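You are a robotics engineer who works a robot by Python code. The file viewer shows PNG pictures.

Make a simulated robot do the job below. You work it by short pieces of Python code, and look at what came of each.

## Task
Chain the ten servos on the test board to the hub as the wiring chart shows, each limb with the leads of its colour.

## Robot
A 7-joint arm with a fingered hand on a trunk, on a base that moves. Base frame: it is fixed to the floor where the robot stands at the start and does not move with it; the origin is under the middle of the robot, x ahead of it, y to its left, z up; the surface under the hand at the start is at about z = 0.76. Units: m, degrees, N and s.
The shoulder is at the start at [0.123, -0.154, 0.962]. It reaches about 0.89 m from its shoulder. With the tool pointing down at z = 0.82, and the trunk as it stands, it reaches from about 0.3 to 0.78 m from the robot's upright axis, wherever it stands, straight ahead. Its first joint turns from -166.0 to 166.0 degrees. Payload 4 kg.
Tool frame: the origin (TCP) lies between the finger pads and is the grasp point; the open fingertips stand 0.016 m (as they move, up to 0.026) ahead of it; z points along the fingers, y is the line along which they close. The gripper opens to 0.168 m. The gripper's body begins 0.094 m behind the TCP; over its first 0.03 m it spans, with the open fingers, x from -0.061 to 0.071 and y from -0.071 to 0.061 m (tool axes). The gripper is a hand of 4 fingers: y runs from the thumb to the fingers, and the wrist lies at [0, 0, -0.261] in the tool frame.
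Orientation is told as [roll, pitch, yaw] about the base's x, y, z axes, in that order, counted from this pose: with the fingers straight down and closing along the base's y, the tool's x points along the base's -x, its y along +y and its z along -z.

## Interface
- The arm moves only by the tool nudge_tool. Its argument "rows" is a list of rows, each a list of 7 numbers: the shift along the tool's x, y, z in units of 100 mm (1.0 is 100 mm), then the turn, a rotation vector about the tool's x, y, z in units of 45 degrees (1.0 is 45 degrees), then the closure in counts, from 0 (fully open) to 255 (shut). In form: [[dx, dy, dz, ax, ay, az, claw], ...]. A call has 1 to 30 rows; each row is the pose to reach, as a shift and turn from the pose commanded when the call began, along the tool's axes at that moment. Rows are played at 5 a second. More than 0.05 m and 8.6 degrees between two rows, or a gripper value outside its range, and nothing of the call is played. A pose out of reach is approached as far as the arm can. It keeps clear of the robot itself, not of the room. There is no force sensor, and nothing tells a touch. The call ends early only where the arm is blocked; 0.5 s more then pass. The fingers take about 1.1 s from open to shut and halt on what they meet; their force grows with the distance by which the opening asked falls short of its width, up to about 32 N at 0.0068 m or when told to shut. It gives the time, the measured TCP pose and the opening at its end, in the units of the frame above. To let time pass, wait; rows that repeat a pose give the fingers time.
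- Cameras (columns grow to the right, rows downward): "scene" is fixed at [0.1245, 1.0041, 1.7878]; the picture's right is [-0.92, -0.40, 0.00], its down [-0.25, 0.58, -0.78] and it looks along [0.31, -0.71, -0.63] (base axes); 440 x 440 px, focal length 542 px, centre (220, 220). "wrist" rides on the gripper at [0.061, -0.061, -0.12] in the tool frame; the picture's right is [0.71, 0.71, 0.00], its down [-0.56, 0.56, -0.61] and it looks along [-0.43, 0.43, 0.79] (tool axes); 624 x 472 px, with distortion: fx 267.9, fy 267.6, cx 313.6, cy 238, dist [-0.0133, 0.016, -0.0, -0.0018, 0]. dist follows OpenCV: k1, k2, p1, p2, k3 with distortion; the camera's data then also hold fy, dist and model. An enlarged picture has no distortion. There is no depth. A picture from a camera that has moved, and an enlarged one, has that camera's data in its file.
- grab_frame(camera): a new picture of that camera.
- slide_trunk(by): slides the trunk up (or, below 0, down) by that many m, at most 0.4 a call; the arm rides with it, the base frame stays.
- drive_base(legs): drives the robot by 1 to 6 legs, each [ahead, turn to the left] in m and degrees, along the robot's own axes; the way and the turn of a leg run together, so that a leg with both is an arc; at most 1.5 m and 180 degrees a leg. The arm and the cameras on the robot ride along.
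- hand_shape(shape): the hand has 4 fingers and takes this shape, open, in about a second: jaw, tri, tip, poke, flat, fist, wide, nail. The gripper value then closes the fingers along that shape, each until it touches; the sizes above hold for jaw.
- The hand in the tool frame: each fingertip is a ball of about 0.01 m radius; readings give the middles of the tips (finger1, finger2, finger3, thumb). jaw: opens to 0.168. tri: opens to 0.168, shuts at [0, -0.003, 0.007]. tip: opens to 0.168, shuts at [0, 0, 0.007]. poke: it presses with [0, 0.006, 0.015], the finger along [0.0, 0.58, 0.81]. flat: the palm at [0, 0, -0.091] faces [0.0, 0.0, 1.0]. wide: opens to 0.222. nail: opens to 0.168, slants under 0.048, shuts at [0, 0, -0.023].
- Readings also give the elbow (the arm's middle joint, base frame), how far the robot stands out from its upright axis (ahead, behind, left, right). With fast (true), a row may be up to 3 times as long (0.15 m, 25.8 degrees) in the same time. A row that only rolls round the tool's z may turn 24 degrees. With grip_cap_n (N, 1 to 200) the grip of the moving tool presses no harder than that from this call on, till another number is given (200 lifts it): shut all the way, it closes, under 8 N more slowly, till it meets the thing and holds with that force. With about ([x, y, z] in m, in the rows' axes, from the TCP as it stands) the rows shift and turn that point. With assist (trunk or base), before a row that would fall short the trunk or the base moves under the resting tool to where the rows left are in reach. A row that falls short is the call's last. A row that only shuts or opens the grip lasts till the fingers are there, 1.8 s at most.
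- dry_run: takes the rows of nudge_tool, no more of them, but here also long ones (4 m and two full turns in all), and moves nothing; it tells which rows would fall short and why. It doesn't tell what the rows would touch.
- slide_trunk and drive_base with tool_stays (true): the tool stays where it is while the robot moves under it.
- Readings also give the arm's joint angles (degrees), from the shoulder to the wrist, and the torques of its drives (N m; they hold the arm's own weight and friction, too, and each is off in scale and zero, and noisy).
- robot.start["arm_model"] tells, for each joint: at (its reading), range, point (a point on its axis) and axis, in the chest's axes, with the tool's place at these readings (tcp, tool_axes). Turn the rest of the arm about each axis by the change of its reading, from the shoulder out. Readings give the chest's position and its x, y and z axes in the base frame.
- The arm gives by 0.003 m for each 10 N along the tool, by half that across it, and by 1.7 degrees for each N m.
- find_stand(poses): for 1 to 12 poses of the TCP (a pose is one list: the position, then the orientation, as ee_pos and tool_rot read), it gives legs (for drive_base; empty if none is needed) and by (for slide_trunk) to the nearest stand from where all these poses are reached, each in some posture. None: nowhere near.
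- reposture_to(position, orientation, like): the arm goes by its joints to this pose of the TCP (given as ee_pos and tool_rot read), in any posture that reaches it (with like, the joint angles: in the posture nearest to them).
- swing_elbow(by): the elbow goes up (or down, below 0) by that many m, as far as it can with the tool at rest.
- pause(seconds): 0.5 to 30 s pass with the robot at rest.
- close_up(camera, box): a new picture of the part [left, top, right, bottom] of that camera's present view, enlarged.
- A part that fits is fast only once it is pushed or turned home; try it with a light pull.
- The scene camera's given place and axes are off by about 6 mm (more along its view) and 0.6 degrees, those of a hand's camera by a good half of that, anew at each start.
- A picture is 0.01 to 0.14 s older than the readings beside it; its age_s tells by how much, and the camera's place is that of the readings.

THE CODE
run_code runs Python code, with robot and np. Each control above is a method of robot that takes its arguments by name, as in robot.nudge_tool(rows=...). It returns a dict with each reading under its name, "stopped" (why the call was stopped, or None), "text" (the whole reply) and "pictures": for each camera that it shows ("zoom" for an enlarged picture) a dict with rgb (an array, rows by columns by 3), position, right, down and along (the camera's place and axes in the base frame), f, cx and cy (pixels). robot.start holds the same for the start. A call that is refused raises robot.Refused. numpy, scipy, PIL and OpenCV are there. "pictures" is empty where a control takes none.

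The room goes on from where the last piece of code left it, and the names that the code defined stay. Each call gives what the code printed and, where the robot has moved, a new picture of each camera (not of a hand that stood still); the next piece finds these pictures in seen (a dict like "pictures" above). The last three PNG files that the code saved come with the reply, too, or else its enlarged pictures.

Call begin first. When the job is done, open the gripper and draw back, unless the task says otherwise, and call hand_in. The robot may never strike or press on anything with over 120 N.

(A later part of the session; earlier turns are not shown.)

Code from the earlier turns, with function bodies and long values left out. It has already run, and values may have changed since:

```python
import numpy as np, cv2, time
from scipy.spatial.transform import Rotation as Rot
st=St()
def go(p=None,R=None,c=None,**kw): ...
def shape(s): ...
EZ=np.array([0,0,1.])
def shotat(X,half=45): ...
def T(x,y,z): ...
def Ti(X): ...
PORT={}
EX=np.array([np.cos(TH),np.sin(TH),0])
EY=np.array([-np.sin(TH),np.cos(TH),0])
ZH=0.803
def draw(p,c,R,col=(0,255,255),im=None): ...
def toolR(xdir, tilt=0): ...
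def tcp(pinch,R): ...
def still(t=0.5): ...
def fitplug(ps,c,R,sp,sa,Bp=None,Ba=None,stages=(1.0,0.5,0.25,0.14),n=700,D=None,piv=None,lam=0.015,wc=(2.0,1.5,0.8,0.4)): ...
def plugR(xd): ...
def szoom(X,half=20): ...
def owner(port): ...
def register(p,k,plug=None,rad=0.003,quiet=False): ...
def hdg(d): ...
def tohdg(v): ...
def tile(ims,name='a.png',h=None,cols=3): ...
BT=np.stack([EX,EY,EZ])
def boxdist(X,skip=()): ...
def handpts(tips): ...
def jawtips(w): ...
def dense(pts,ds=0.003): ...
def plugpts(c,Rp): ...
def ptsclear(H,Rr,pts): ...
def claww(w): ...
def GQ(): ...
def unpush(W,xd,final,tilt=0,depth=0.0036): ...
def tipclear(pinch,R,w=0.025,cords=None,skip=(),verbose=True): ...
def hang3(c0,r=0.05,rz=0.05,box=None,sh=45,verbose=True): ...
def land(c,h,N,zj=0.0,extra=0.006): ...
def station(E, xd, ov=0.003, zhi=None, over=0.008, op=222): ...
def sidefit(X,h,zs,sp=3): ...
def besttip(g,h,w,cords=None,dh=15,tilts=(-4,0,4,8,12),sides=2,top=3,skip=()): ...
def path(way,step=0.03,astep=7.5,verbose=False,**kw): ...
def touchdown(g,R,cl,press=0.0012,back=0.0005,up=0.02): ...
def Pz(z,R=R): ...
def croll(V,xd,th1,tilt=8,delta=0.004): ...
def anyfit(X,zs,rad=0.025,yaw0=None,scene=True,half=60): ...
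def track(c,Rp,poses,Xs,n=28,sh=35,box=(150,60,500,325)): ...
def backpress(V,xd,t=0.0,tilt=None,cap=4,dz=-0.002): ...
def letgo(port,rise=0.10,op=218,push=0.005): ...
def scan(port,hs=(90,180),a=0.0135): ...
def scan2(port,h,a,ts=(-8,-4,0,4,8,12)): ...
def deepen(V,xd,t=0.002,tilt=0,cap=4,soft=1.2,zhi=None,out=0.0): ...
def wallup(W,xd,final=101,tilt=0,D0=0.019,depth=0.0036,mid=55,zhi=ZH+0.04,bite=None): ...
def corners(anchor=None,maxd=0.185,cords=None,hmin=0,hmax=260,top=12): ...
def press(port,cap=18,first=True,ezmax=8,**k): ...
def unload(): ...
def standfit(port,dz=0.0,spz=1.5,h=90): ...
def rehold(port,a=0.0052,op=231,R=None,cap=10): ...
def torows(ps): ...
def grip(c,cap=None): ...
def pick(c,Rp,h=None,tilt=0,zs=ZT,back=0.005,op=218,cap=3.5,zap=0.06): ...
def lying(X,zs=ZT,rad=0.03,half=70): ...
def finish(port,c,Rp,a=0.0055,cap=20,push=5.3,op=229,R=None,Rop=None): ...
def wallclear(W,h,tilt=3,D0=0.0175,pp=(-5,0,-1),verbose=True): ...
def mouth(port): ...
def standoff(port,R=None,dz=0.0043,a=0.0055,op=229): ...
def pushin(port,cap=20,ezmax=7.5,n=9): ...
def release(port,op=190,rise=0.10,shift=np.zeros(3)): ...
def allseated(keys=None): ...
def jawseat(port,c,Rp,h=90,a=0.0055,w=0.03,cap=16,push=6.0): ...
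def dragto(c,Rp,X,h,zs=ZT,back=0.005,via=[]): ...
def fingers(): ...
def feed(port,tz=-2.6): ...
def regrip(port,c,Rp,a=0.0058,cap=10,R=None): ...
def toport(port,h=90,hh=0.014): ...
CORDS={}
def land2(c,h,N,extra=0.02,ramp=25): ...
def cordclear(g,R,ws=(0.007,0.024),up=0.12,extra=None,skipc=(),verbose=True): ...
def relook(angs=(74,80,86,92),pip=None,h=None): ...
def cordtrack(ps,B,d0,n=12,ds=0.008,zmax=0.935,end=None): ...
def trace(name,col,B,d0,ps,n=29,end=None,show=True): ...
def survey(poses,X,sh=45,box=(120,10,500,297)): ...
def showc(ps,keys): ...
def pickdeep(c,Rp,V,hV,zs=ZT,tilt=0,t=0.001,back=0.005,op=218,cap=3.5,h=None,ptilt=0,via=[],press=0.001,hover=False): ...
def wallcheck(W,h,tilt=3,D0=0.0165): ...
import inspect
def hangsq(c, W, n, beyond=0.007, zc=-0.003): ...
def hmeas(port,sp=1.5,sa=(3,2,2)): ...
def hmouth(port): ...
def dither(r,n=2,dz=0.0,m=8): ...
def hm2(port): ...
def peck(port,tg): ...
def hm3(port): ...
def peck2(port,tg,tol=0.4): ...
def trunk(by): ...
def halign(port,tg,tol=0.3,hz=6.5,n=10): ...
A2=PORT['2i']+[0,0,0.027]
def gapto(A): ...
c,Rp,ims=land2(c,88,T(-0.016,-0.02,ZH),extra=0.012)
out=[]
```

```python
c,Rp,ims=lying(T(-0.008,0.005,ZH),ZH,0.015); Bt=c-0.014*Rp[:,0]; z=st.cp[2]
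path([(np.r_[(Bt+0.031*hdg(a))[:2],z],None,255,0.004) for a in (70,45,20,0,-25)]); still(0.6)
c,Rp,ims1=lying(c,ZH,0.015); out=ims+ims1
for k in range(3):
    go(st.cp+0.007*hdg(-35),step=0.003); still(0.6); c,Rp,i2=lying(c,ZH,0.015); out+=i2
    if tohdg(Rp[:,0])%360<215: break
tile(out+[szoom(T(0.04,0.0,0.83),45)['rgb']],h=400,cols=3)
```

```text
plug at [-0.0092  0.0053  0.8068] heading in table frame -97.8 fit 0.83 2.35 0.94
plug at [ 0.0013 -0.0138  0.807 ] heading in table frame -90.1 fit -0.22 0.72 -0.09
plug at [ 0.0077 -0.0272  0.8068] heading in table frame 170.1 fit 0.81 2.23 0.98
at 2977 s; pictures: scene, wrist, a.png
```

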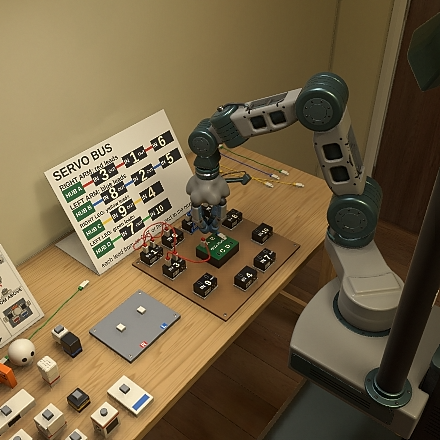

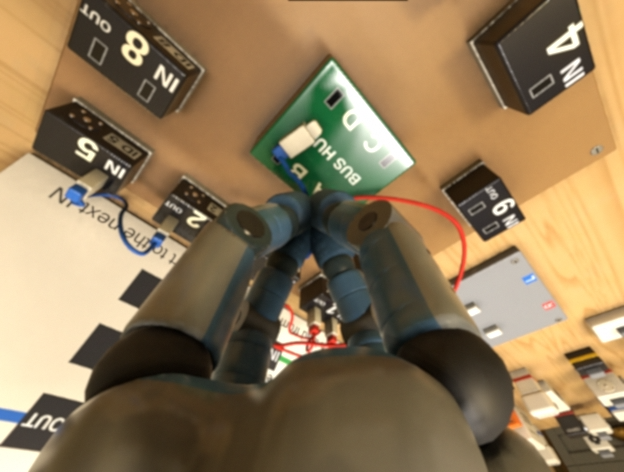

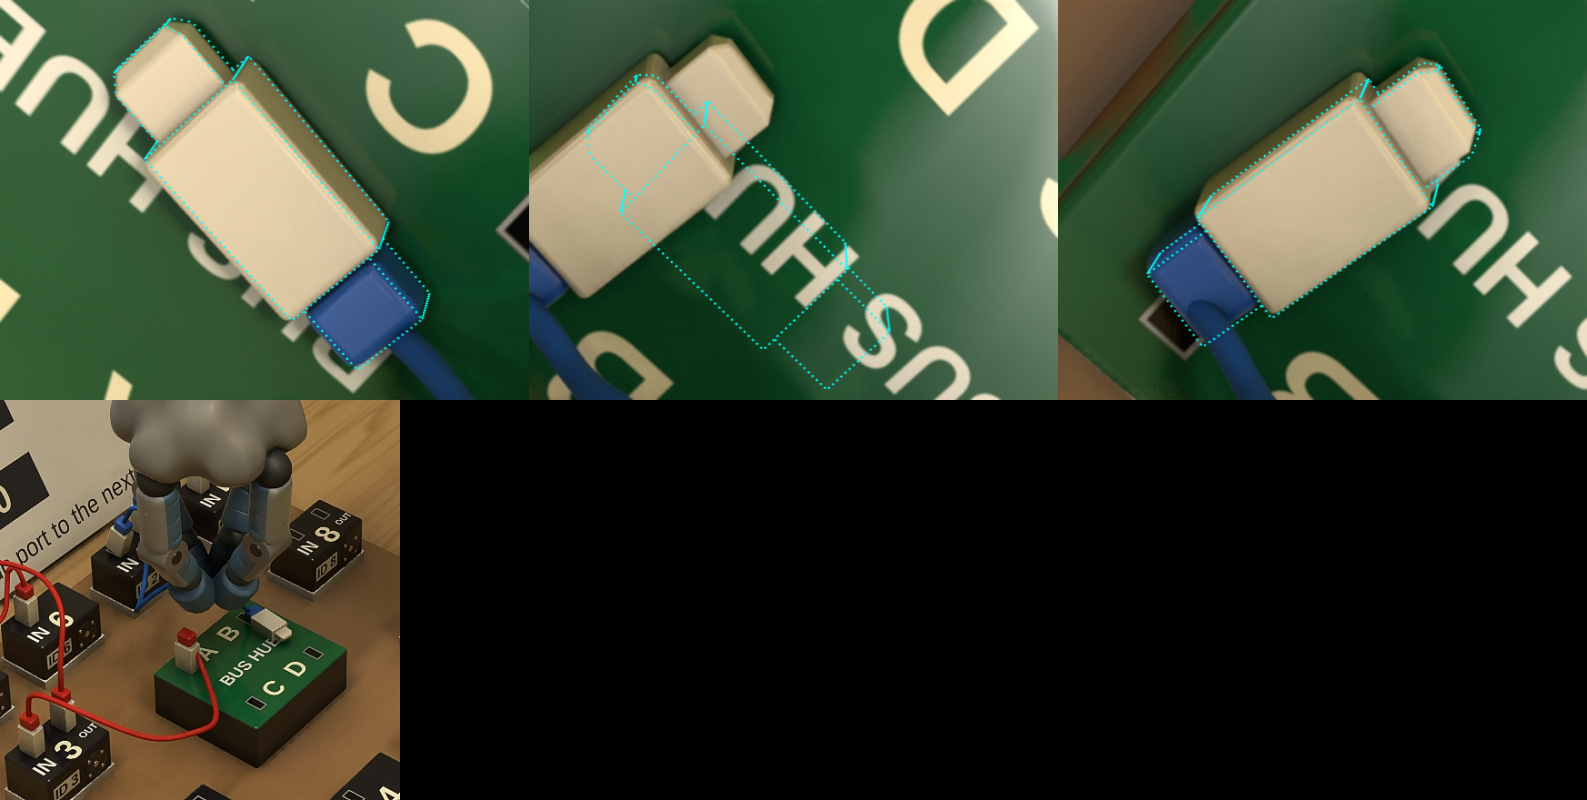

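```python
out=[]
for k in range(5):
    go(st.cp+0.007*hdg(105),step=0.003); still(0.6); c,Rp,i2=lying(c,ZH,0.015); out+=i2; print(np.round(Ti(st.p),4))
    if tohdg(Rp[:,0])%360>198: break
tile(out[-2:]+[szoom(T(0.04,0.0,0.83),45)['rgb']],h=400,cols=3)
```

```text
plug at [ 0.0087 -0.0255  0.8069] heading in table frame 179.5 fit 0.82 2.47 0.97
[0.0242 0.0086 0.864 ]
plug at [ 0.0078 -0.0207  0.8069] heading in table frame -169.8 fit 0.84 2.46 0.97
[0.023  0.0163 0.8638]
plug at [ 0.0076 -0.0169  0.807 ] heading in table frame -159.1 fit 0.86 2.39 0.98
[0.021  0.023  0.8655]
at 2999 s; pictures: scene, wrist, a.png
```

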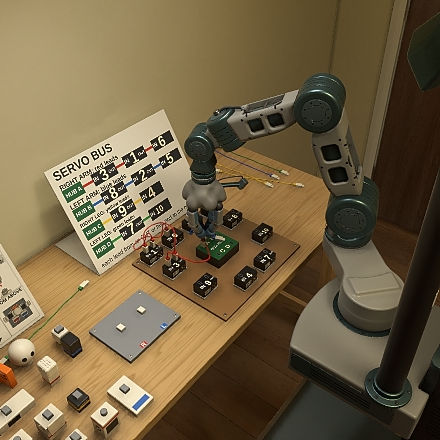

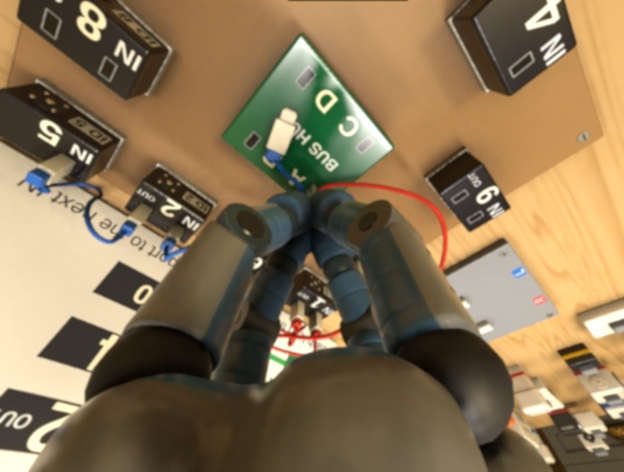

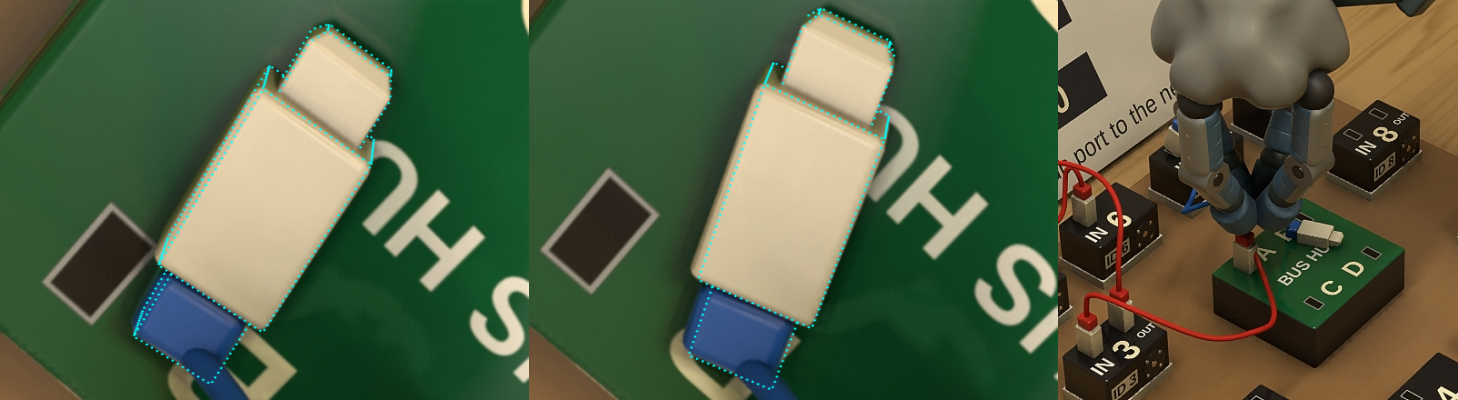

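```python
path([(None,None,248),(None,None,242),(None,None,236),(None,None,228),(None,None,215),(None,None,200)]); still(0.8); z=szoom(T(0.05,0.0,0.83),45)['rgb']
path([(st.cp+[0,0,0.025],None,200,0.005),(st.cp+[0,0,0.07],None,170,0.01)]); still(0.8)
c,Rp,ims=lying(c,ZH,0.03)
tile([z,szoom(T(0.05,0.0,0.83),45)['rgb']]+ims,h=500,cols=3)
```

```text
plug at [ 0.0088 -0.0055  0.8069] heading in table frame -124.6 fit 0.87 2.07 0.97
at 3007 s; pictures: scene, wrist, a.png
```

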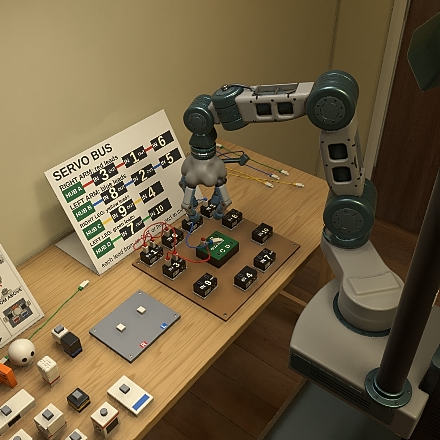

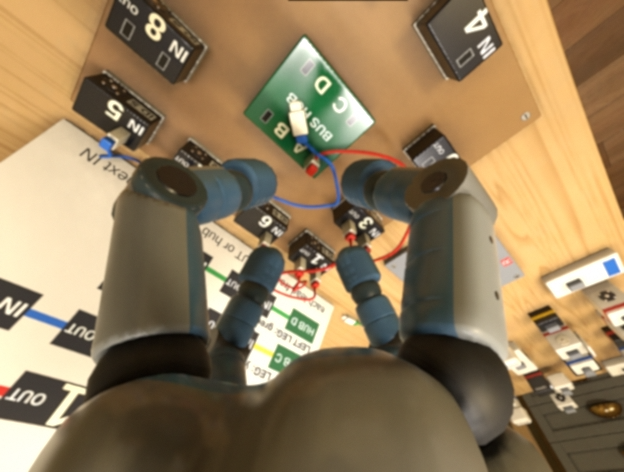

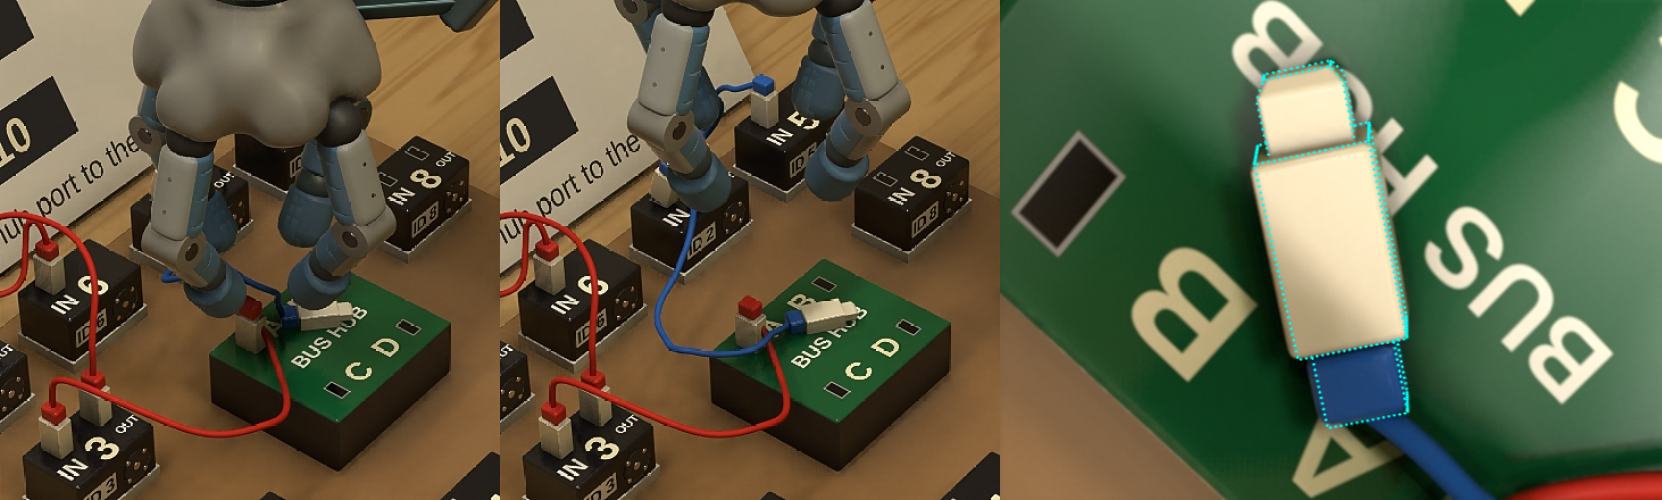

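```python
cL,RL=c,Rp
ps=survey([(T(0.07,0.09,0.945),170),(T(0.09,0.0,0.945),265),(T(0.12,-0.03,0.945),200),(T(0.10,-0.03,0.945),110)],T(0.09,0.0,0.83),55,box=(100,0,520,318))
st.col='blue'
c0=PORT['2i']+[0,0,0.0095]-0.005*EX; R0=Rot.from_rotvec(-np.radians(26)*EY).as_matrix()@plugR(hdg(90))
c2,R2,s_,x=fitplug([register(shotat(c0,35),owner('2i'),(c0,R0),quiet=True),szoom(c0,12)],c0,R0,[1.5]*3,[5,6,6]); print(np.round((Ti(c2+0.017*R2[:,0])-Ti(PORT['2i']))*1000,1),np.round(np.degrees(BT@R2[:,0]),1),s_)
trace('B2','blue',cL-0.014*RL[:,0],EY+0.5*EZ,ps,n=29,end=c2-0.017*R2[:,0])
trace('B3','blue',PORT['2o']+[0,0,0.027],EZ,ps,n=29,end=PORT['5i']+[0,0,0.024])
trace('R3','red',PORT['6i']+[0,0,0.027],EZ,ps,n=29,end=PORT['1o']+[0,0,0.027])
tile(showc(ps,['B2','B3','R3'])+[draw(szoom(c0,12),c2,R2)],h=480,cols=3)
```

```text
[ 0.5  0.5 -3.4] [ 16.3   0.1 -54.9] 1.4370030463012304
B2 1.8 [[17, 6, 807], [14, 28, 815], [17, 51, 819], [31, 69, 826], [52, 62, 820], [69, 45, 817], [77, 23, 818], [85, 2, 827], [94, -13, 842], [110, -24, 853]]
B3 -1.25 [[132, -55, 830], [130, -64, 847], [135, -80, 830], [146, -86, 810], [159, -89, 790], [171, -95, 771], [184, -113, 764], [180, -133, 768], [165, -125, 785], [149, -120, 802]]
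R3 0.51 [[132, 55, 830], [130, 62, 852], [117, 73, 866], [95, 78, 872], [74, 88, 877], [57, 100, 867], [51, 110, 847], [53, 112, 825], [76, 118, 822], [97, 107, 821]]
at 3018 s; pictures: scene, wrist, a.png
```

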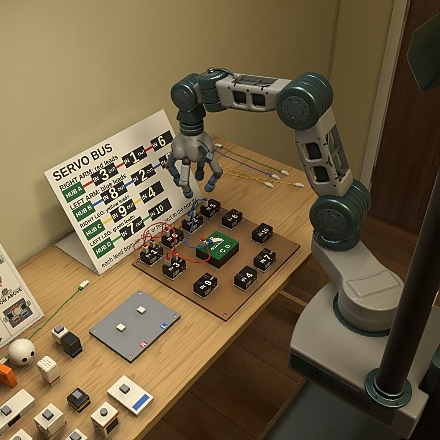

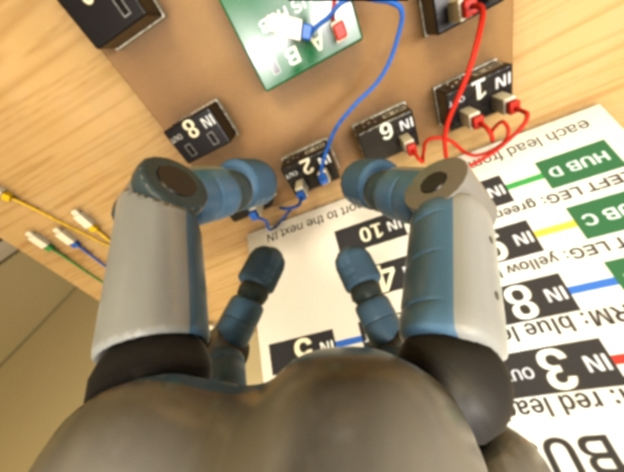

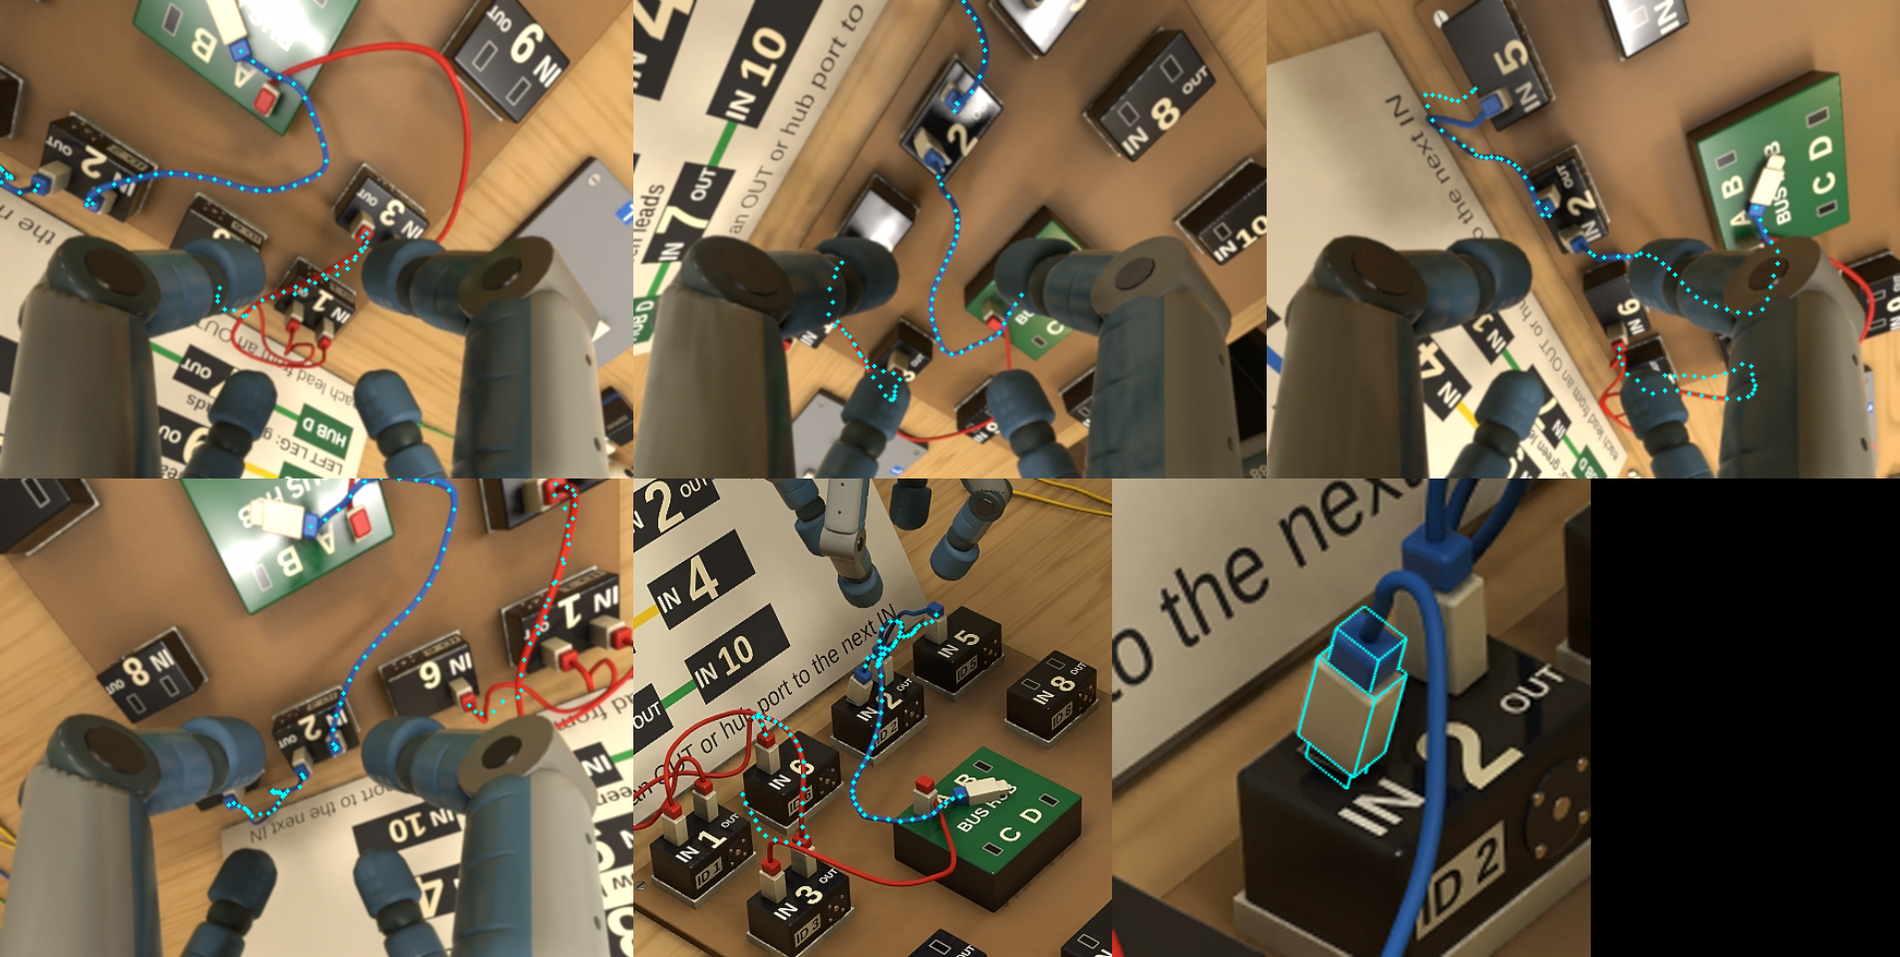

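```python
CORDS.pop('R3'); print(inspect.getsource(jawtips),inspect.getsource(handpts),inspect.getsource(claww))
def jawclear(g,R,w,skip=(),up=0.08,extra=None):
    P,Rr,F=handpts(jawtips(w)); H=tcp(g,R)+P@R.T
    b=min((boxdist(H+[0,0,u],skip)-Rr).min() for u in np.arange(0,up,0.006)); res={'box':round(b*1000,1)}
    for k,v in CORDS.items():
        d=min(ptsclear(H+[0,0,u],Rr,dense(v)) for u in np.arange(0,up,0.006))-0.0015
        if d<0.02: res[k]=round(d*1000,1)
    if extra is not None: res['x']=round(min(ptsclear(H+[0,0,u],Rr,extra) for u in np.arange(0,up,0.006))*1000,1)
    return res
g=c2-0.0055*R2[:,0]; print(np.round(Ti(g)-Ti(PORT['2i']),4))
for h in (195,205,215,225,235,245):
    for dy in (0,0.003):
        print(h,dy,jawclear(g+dy*EY,toolR(hdg(h)),0.024,('2i',),extra=plugpts(c2,R2)),jawclear(PORT['2i']+[0,0,0.016],toolR(hdg(h)),0.011,('2i',),up=0.001))
```

```text
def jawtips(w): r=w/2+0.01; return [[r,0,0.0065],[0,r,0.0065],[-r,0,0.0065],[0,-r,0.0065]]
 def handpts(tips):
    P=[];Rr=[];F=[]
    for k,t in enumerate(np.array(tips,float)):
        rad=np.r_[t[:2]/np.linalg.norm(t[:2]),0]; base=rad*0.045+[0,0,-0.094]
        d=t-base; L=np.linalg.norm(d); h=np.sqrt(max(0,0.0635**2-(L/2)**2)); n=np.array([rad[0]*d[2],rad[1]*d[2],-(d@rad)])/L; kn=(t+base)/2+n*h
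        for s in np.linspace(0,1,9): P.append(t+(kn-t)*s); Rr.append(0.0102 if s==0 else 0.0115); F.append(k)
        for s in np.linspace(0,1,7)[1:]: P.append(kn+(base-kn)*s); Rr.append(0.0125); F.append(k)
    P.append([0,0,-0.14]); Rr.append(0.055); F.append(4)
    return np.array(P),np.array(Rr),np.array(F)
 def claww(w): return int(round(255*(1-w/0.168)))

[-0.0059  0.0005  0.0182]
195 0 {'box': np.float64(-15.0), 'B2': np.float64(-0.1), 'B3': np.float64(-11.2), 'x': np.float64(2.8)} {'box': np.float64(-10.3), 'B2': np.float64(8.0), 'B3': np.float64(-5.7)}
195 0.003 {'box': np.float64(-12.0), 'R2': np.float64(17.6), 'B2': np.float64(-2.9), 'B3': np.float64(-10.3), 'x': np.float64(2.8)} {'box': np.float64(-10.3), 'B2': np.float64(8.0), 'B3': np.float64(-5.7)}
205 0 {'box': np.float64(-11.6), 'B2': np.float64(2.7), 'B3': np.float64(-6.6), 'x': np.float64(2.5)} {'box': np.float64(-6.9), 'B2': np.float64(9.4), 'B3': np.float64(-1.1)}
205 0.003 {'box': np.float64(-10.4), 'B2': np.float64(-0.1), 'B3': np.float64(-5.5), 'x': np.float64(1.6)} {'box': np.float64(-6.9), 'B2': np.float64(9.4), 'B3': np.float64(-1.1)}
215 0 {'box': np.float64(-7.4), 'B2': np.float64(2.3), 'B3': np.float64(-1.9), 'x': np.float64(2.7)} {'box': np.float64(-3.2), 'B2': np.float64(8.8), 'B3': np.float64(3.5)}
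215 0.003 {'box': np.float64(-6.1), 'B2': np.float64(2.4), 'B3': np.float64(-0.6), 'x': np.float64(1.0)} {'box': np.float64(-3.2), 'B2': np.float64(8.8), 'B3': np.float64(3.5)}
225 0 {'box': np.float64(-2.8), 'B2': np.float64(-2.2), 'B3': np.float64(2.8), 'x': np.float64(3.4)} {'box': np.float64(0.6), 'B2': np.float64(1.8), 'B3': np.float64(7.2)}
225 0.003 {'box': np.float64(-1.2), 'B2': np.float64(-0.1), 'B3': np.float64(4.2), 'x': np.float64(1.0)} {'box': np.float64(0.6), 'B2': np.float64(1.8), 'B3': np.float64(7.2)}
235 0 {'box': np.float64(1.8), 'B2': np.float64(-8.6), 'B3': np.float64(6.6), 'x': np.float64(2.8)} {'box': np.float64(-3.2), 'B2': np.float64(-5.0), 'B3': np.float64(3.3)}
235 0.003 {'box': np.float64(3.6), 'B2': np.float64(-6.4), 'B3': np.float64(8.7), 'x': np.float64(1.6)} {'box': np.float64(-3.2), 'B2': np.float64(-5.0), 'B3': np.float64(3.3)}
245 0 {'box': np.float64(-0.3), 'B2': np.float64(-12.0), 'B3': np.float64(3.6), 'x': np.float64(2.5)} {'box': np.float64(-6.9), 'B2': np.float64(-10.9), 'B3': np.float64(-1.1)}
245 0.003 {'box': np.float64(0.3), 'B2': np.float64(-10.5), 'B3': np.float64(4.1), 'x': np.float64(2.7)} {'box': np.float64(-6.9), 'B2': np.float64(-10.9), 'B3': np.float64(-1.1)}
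at 3018 s; pictures: none, as the robot has not moved
```

```python
R=toolR(hdg(228)); cl=claww(0.024); g1=g+0.002*EY
go(np.r_[tcp(g1,R)[:2],0.93],R,cl,step=0.02)
path([(tcp(g1+[0,0,0.045],R),R,cl,0.012),(tcp(g1+[0,0,0.012],R),R,cl,0.005),(tcp(g1,R),R,cl,0.003),(None,None,cl)]); still(); e=st.p-st.cp; print(np.round(BT@e*1000,1)); assert np.abs(e).max()<0.004
z1=szoom(c2,20)
go(tcp(g+0.001*EX,R)-0.6*e,step=0.002); grip(255,cap=6); still(0.6); print(st.w,np.round(st.tips*1000,1).tolist()); z2=szoom(c2,20)
grip(255,cap=12)
for i in range(4):
    dv=PORT['2i']-(st.p+st.R@(st.tips.mean(0))); dv[2]=0; dv*=min(1,0.003/np.linalg.norm(dv)); go(st.cp+0.9*dv-[0,0,0.0004],step=0.0015); still()
    print(np.round((Ti(st.p+st.R@st.tips.mean(0))-Ti(PORT['2i']))*1000,1),np.round(BT@(st.p-st.cp)*1000,1),st.w)
tile([z1['rgb'],z2['rgb'],szoom(c2,20)['rgb'],shotat(c2,50)['rgb']],h=460,cols=4)
```

```text
[-0.3  0.6 -1.3]
0.0064 [[15.4, 0.7, 8.0], [0.5, 16.3, 8.2], [-14.4, 0.1, 6.4], [-0.4, -14.6, 7.8]]
[-2.6  0.9 18.3] [0.3 1.4 0.5] 0.0068
[-2.  -0.6 17.9] [-1.3  0.8  0.3] 0.0064
[-1.9 -0.4 19.3] [-2.7  0.4  2.1] 0.0063
[-0.4 -0.1 18.2] [-2.6  0.7  1.1] 0.006
at 3034 s; pictures: scene, wrist, a.png
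```

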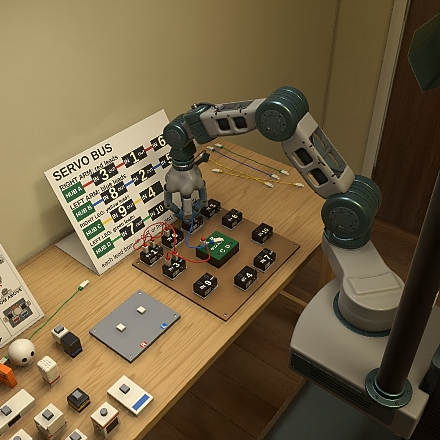

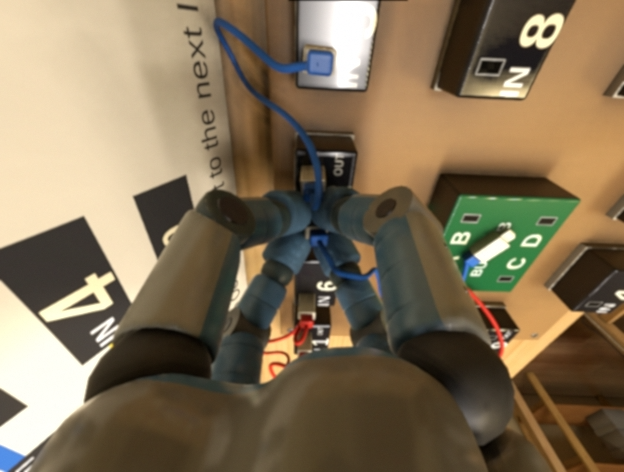

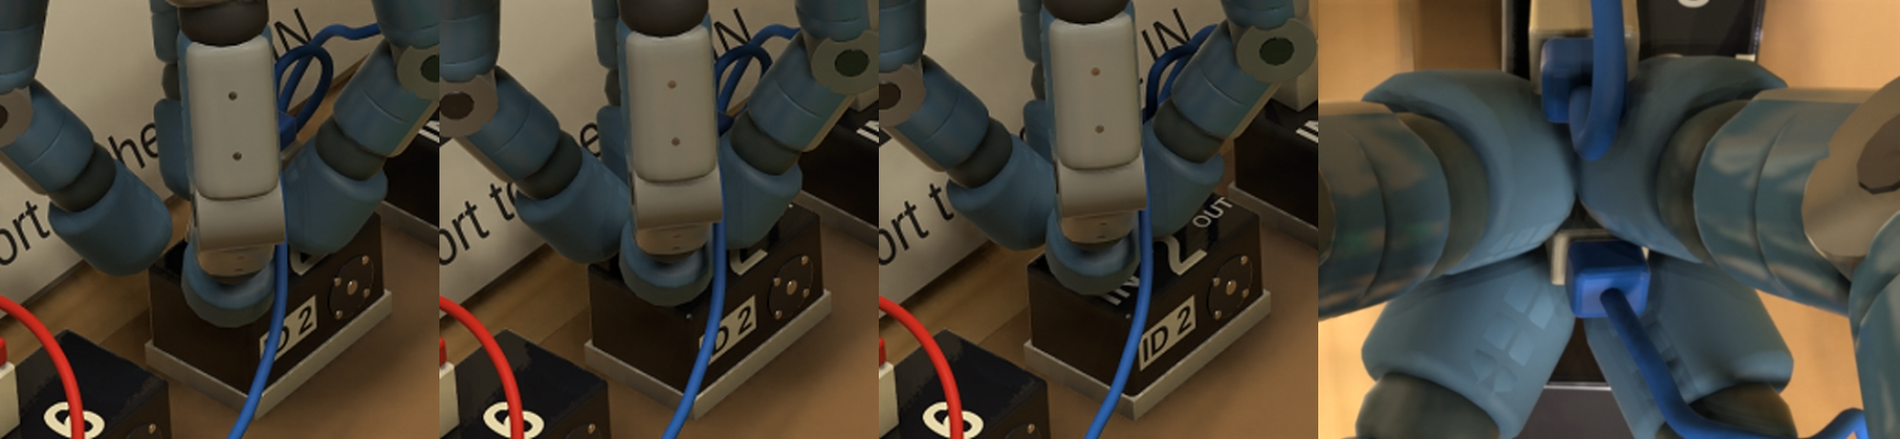

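```python
def jawpush(port,cap=16,push=6.0,n=9,zmin=11):
    grip(255,cap=cap); log=[]
    for i in range(n):
        dv=PORT[port]-(st.p+st.R@st.tips.mean(0)); dv[2]=0; dv*=min(0.5,0.0008/max(1e-6,np.linalg.norm(dv)))
        go(st.cp+dv-[0,0,0.0016]); still(); e=BT@(st.p-st.cp)*1000; g=(Ti(st.p+st.R@st.tips.mean(0))-Ti(PORT[port]))*1000
        print('  g',np.round(g,1),'e',np.round(e,1),'w',st.w)
        if e[2]>push or g[2]<zmin: break
jawpush('2i',cap=18)
z=shotat(PORT['2i']+[0,0,0.02],40)
unload(); grip(255,cap=5); cl=claww(0.02); path([(None,None,240),(None,None,232),(None,None,cl),(None,None,cl)]); still()
path([(st.cp+[0,0,0.03],None,cl,0.005)]); z2=szoom(c2,30); path([(st.cp+[0,0,0.06],None,claww(0.03),0.01)]); still()
go(T(0.07,-0.01,0.925),toolR(hdg(255),0),170,step=0.012); still()
c,Rp,ims=standfit('2i',0.0,1.5,270); allseated(['2i','2o','5i','6i'])
tile([z['rgb'],z2['rgb']]+ims,h=460,cols=4)
```

```text
g [-0.3  0.3 17.8] e [-2.6  0.8  1.7] w 0.0068
  g [ 0.2 -1.3 17.7] e [-2.2 -0.3  3.2] w 0.0068
  g [ 0.7 -0.  16.8] e [-1.6  0.3  3.9] w 0.0069
  g [ 0.9  0.1 16.5] e [-1.1  0.5  5.2] w 0.0069
  g [ 0.4  0.7 15.9] e [-1.2  1.2  6. ] w 0.0071
  g [ 0.5  0.6 15.6] e [-0.9  1.5  7.3] w 0.0071
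  stand tip [ 0.9 -0.4 -6.7] rot [-0.1 -0.5  5.7] fit 1.33 0.71
2i seat dz -0.1 tilt [ 0.3 -0.8  7.2] fit 1.4 0.7
2o seat dz 0.3 tilt [-1.2 -0.5  1. ] fit 1.08 0.61
5i seat dz 0.8 tilt [ 2.1 -4.   4.1] fit 1.16 0.04
6i seat dz -0.3 tilt [-0.2 -0.3  0.3] fit 1.49 0.8
at 3050 s; pictures: scene, wrist, a.png
```

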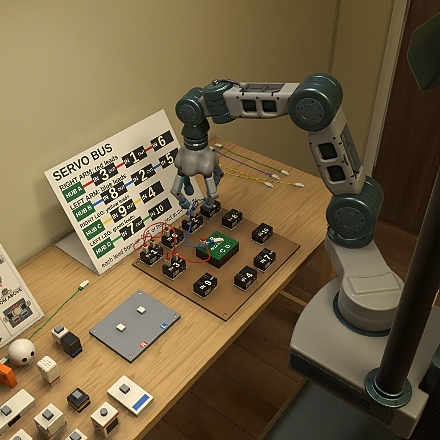

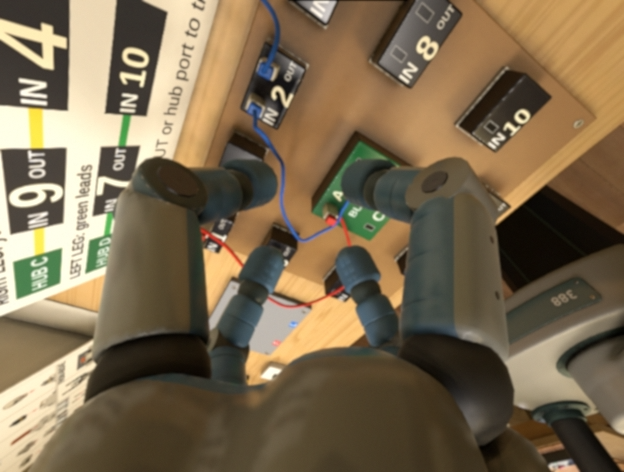

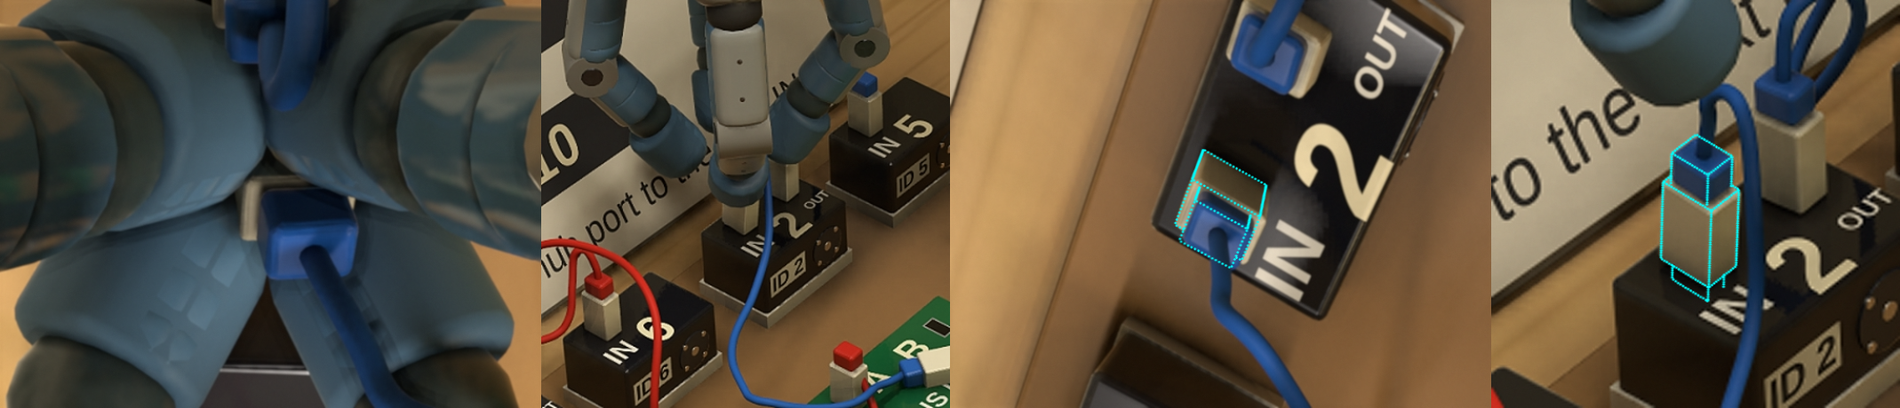

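```python
def jawfix(port,c,Rp,h=228,a=0.007,over=0.0012,w=0.02,cap=18,push=5.0,lift=0.0,view=None):
    R=toolR(hdg(h)); cl=claww(w); g=c-a*Rp[:,0]; need=PORT[port]+0.0004*EX-g; need[2]=0; print('  need',np.round(BT@need*1000,1))
    go(np.r_[tcp(g,R)[:2],max(st.cp[2],0.91)],R,cl,step=0.02)
    path([(tcp(g+[0,0,0.045],R),R,cl,0.012),(tcp(g+[0,0,0.012],R),R,cl,0.005),(tcp(g,R),R,cl,0.003),(None,None,cl)]); still(); e=st.p-st.cp; assert np.abs(e).max()<0.004
    go(st.cp-0.6*e); grip(255,cap=6); still(0.6); grip(255,cap=cap); cen=lambda: st.p+st.R@st.tips.mean(0); g0=cen(); print('  grip',np.round((Ti(g0)-Ti(PORT[port]))*1000,1),st.w)
    if lift: go(st.cp+[0,0,lift],step=0.001); still()
    tg=g0+need*(1+over/max(1e-4,np.linalg.norm(need)))
    for i in range(5):
        dv=tg-cen(); dv[2]=0
        if dv@need<0.0002*np.linalg.norm(need): break
        go(st.cp+dv*min(1,0.002/np.linalg.norm(dv)),step=0.001); still(); print('  g',np.round((Ti(cen())-Ti(PORT[port]))*1000,1),'e',np.round(BT@(st.p-st.cp)*1000,1))
    tg=g0+need
    for i in range(9):
        dv=tg-cen(); dv[2]=0; dv*=min(0.4,0.0006/max(1e-6,np.linalg.norm(dv))); go(st.cp+dv-[0,0,0.0016]); still(); e=BT@(st.p-st.cp)*1000; gg=(Ti(cen())-Ti(PORT[port]))*1000
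        print('  p',np.round(gg,1),'e',np.round(e,1))
        if e[2]>push or gg[2]<11: break
    z=shotat(PORT[port]+[0,0,0.02],40)
    unload(); grip(255,cap=5); path([(None,None,240),(None,None,232),(None,None,cl),(None,None,cl)]); still()
    path([(st.cp+[0,0,0.03],None,cl,0.005),(st.cp+[0,0,0.06],None,claww(0.03),0.01)]); still(); return [z['rgb']]
im0=jawfix('2i',c,Rp,over=0.0015)
go(T(0.07,-0.01,0.925),toolR(hdg(255),0),170,step=0.012); still()
c,Rp,ims=standfit('2i',0.0,1.5,270); allseated(['2i','2o'])
tile(im0+ims,h=460,cols=4)
```

```text
need [1.9 0.2 0. ]
  grip [-2.6 -1.  18.5] 0.0121
  g [-1.7  0.2 17. ] e [-1.6  0.4 -1. ]
  g [ 0.2  0.1 18. ] e [-1.4  0.5 -0.1]
  g [ 0.3 -0.3 18. ] e [-1.9  0.9 -0.1]
  g [ 0.4  0.4 17.3] e [-2.3  2.  -0.8]
  g [ 0.9 -0.  17.5] e [-2.6  2.6 -0.7]
  p [ 0.6 -0.1 17.3] e [-2.3  2.8  0.7]
  p [ 0.5 -0.1 17.2] e [-1.9  3.1  2.2]
  p [ 0.5 -0.1 17.1] e [-1.4  3.4  3.7]
  p [ 1.1 -0.9 16.8] e [-0.3  2.9  5. ]
  p [-0.1 -0.5 16.1] e [-0.9  3.2  5.8]
  stand tip [ 0.2 -0.1 -7. ] rot [0.2 2.3 0.9] fit 1.36 0.77
2i seat dz 0.4 tilt [-0.7  1.   3. ] fit 1.4 0.73
2o seat dz 0.8 tilt [ 1.4 -2.7  2.2] fit 1.08 0.71
at 3079 s; pictures: scene, wrist, a.png
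```

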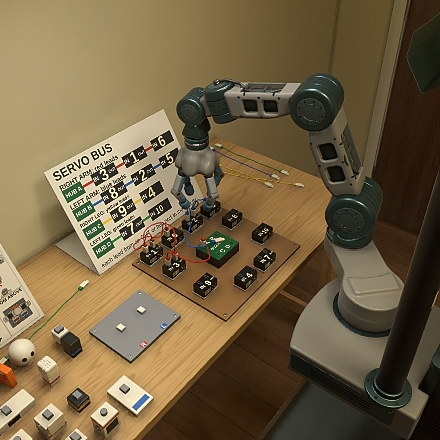

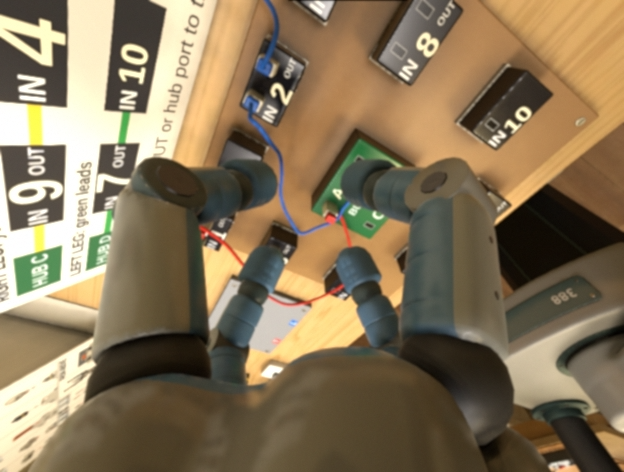

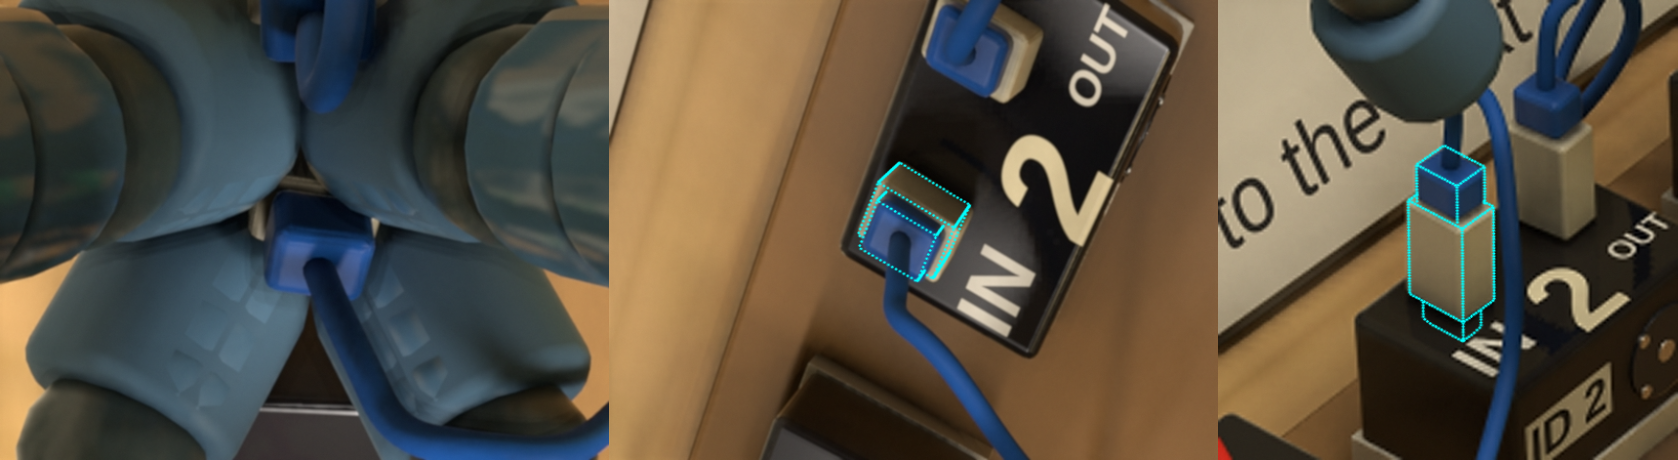

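```python
go(T(0.03,0.0,0.96),toolR(hdg(215)),step=0.015); shape('tip'); grip(200)
ps=survey([(T(0.05,0.06,0.94),180),(T(0.02,0.0,0.93),225)],T(0.06,0.03,0.83),50,box=(100,0,520,318))
c,Rp,ims=lying(cL,ZH,0.02); cL,RL=c,Rp
trace('B2','blue',cL-0.014*RL[:,0],EY+0.5*EZ,ps,n=29,end=PORT['2i']+[0,0,0.027])
g=c-0.005*Rp[:,0]; g[2]=ZH+0.0103; h0=tohdg(Rp[:,0])%360
for dh in (-20,-15,-10,-5,0,5,10):
    for t in (0,-4):
        R=toolR(hdg(h0+dh),t); print(round(h0+dh),t,tipclear(g,R,0.024,verbose=False).min(0),end=''); cordclear(g,R)
tile(showc(ps,['B2','R2'])+ims,h=450,cols=2)
```

```text
plug at [ 0.0042 -0.0095  0.807 ] heading in table frame -121.5 fit 0.83 2.34 0.95
B2 -1.09 [[12, 2, 807], [11, 14, 828], [10, 29, 847], [16, 40, 867], [32, 45, 880], [50, 28, 881], [61, 7, 882], [78, -9, 879], [98, -14, 870], [109, -19, 852]]
218 0 [21.4  0.1 13.9  0.1]  cords f1,f2,f3,th,palm {'R2': [148, 92, -7, 107, 85], 'R1': [113, 13, 60, 32, 95], 'B2': [83, 1, 9, 8, 38]}
218 -4 [27.   0.1  7.9  0.1]  cords f1,f2,f3,th,palm {'R2': [142, 88, -9, 107, 77], 'R1': [111, 13, 60, 32, 94], 'B2': [79, 1, 8, 8, 33]}
223 0 [16.1  0.1 18.1  0.1]  cords f1,f2,f3,th,palm {'R2': [148, 96, -12, 106, 85], 'R1': [113, 15, 54, 31, 95], 'B2': [84, 2, 9, 7, 38]}
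223 -4 [22.2  0.1 13.1  0.1]  cords f1,f2,f3,th,palm {'R2': [142, 93, -12, 106, 77], 'R1': [112, 15, 54, 31, 93], 'B2': [80, 2, 8, 7, 33]}
228 0 [12.3  0.1 24.3  0.1]  cords f1,f2,f3,th,palm {'R2': [149, 99, -9, 105, 85], 'R1': [114, 18, 44, 30, 95], 'B2': [85, 3, 9, 7, 38]}
228 -4 [17.6  0.1 18.7  0.1]  cords f1,f2,f3,th,palm {'R2': [143, 98, -10, 105, 77], 'R1': [112, 17, 44, 30, 93], 'B2': [81, 3, 8, 7, 33]}
233 0 [ 8.9  0.1 16.2  0.1]  cords f1,f2,f3,th,palm {'R2': [149, 101, -10, 103, 85], 'R1': [114, 20, 34, 29, 95], 'B2': [85, 4, 9, 6, 38]}
233 -4 [13.9  0.1 12.1  0.1]  cords f1,f2,f3,th,palm {'R2': [143, 100, -11, 103, 77], 'R1': [113, 19, 33, 29, 93], 'B2': [80, 4, 8, 6, 34]}
238 0 [5.5 0.1 5.5 0.1]  cords f1,f2,f3,th,palm {'R2': [149, 102, -10, 102, 85], 'R1': [115, 21, 24, 29, 95], 'B2': [84, 5, 9, 6, 38]}
238 -4 [11.2  0.1  4.1  0.1]  cords f1,f2,f3,th,palm {'R2': [143, 102, -10, 100, 77], 'R1': [113, 21, 23, 29, 93], 'B2': [79, 5, 8, 6, 34]}
243 0 [ 5.3  0.1 -5.   0.1]  cords f1,f2,f3,th,palm {'R2': [149, 104, -13, 99, 85], 'R1': [115, 22, 15, 28, 95], 'B2': [82, 6, 9, 5, 38]}
243 -4 [11.1  0.1 -6.4  0.1]  cords f1,f2,f3,th,palm {'R2': [143, 104, -12, 96, 77], 'R1': [113, 22, 14, 28, 93], 'B2': [77, 6, 8, 5, 34]}
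248 0 [ 9.6  0.1 -8.4  0.1]  cords f1,f2,f3,th,palm {'R2': [149, 105, -10, 95, 85], 'R1': [115, 24, 7, 27, 95], 'B2': [80, 6, 9, 5, 38]}
248 -4 [ 14.4   0.1 -12.7   0.1]  cords f1,f2,f3,th,palm {'R2': [142, 105, -12, 91, 77], 'R1': [113, 24, 6, 27, 93], 'B2': [76, 6, 9, 5, 34]}
at 3088 s; pictures: scene, wrist, a.png
```

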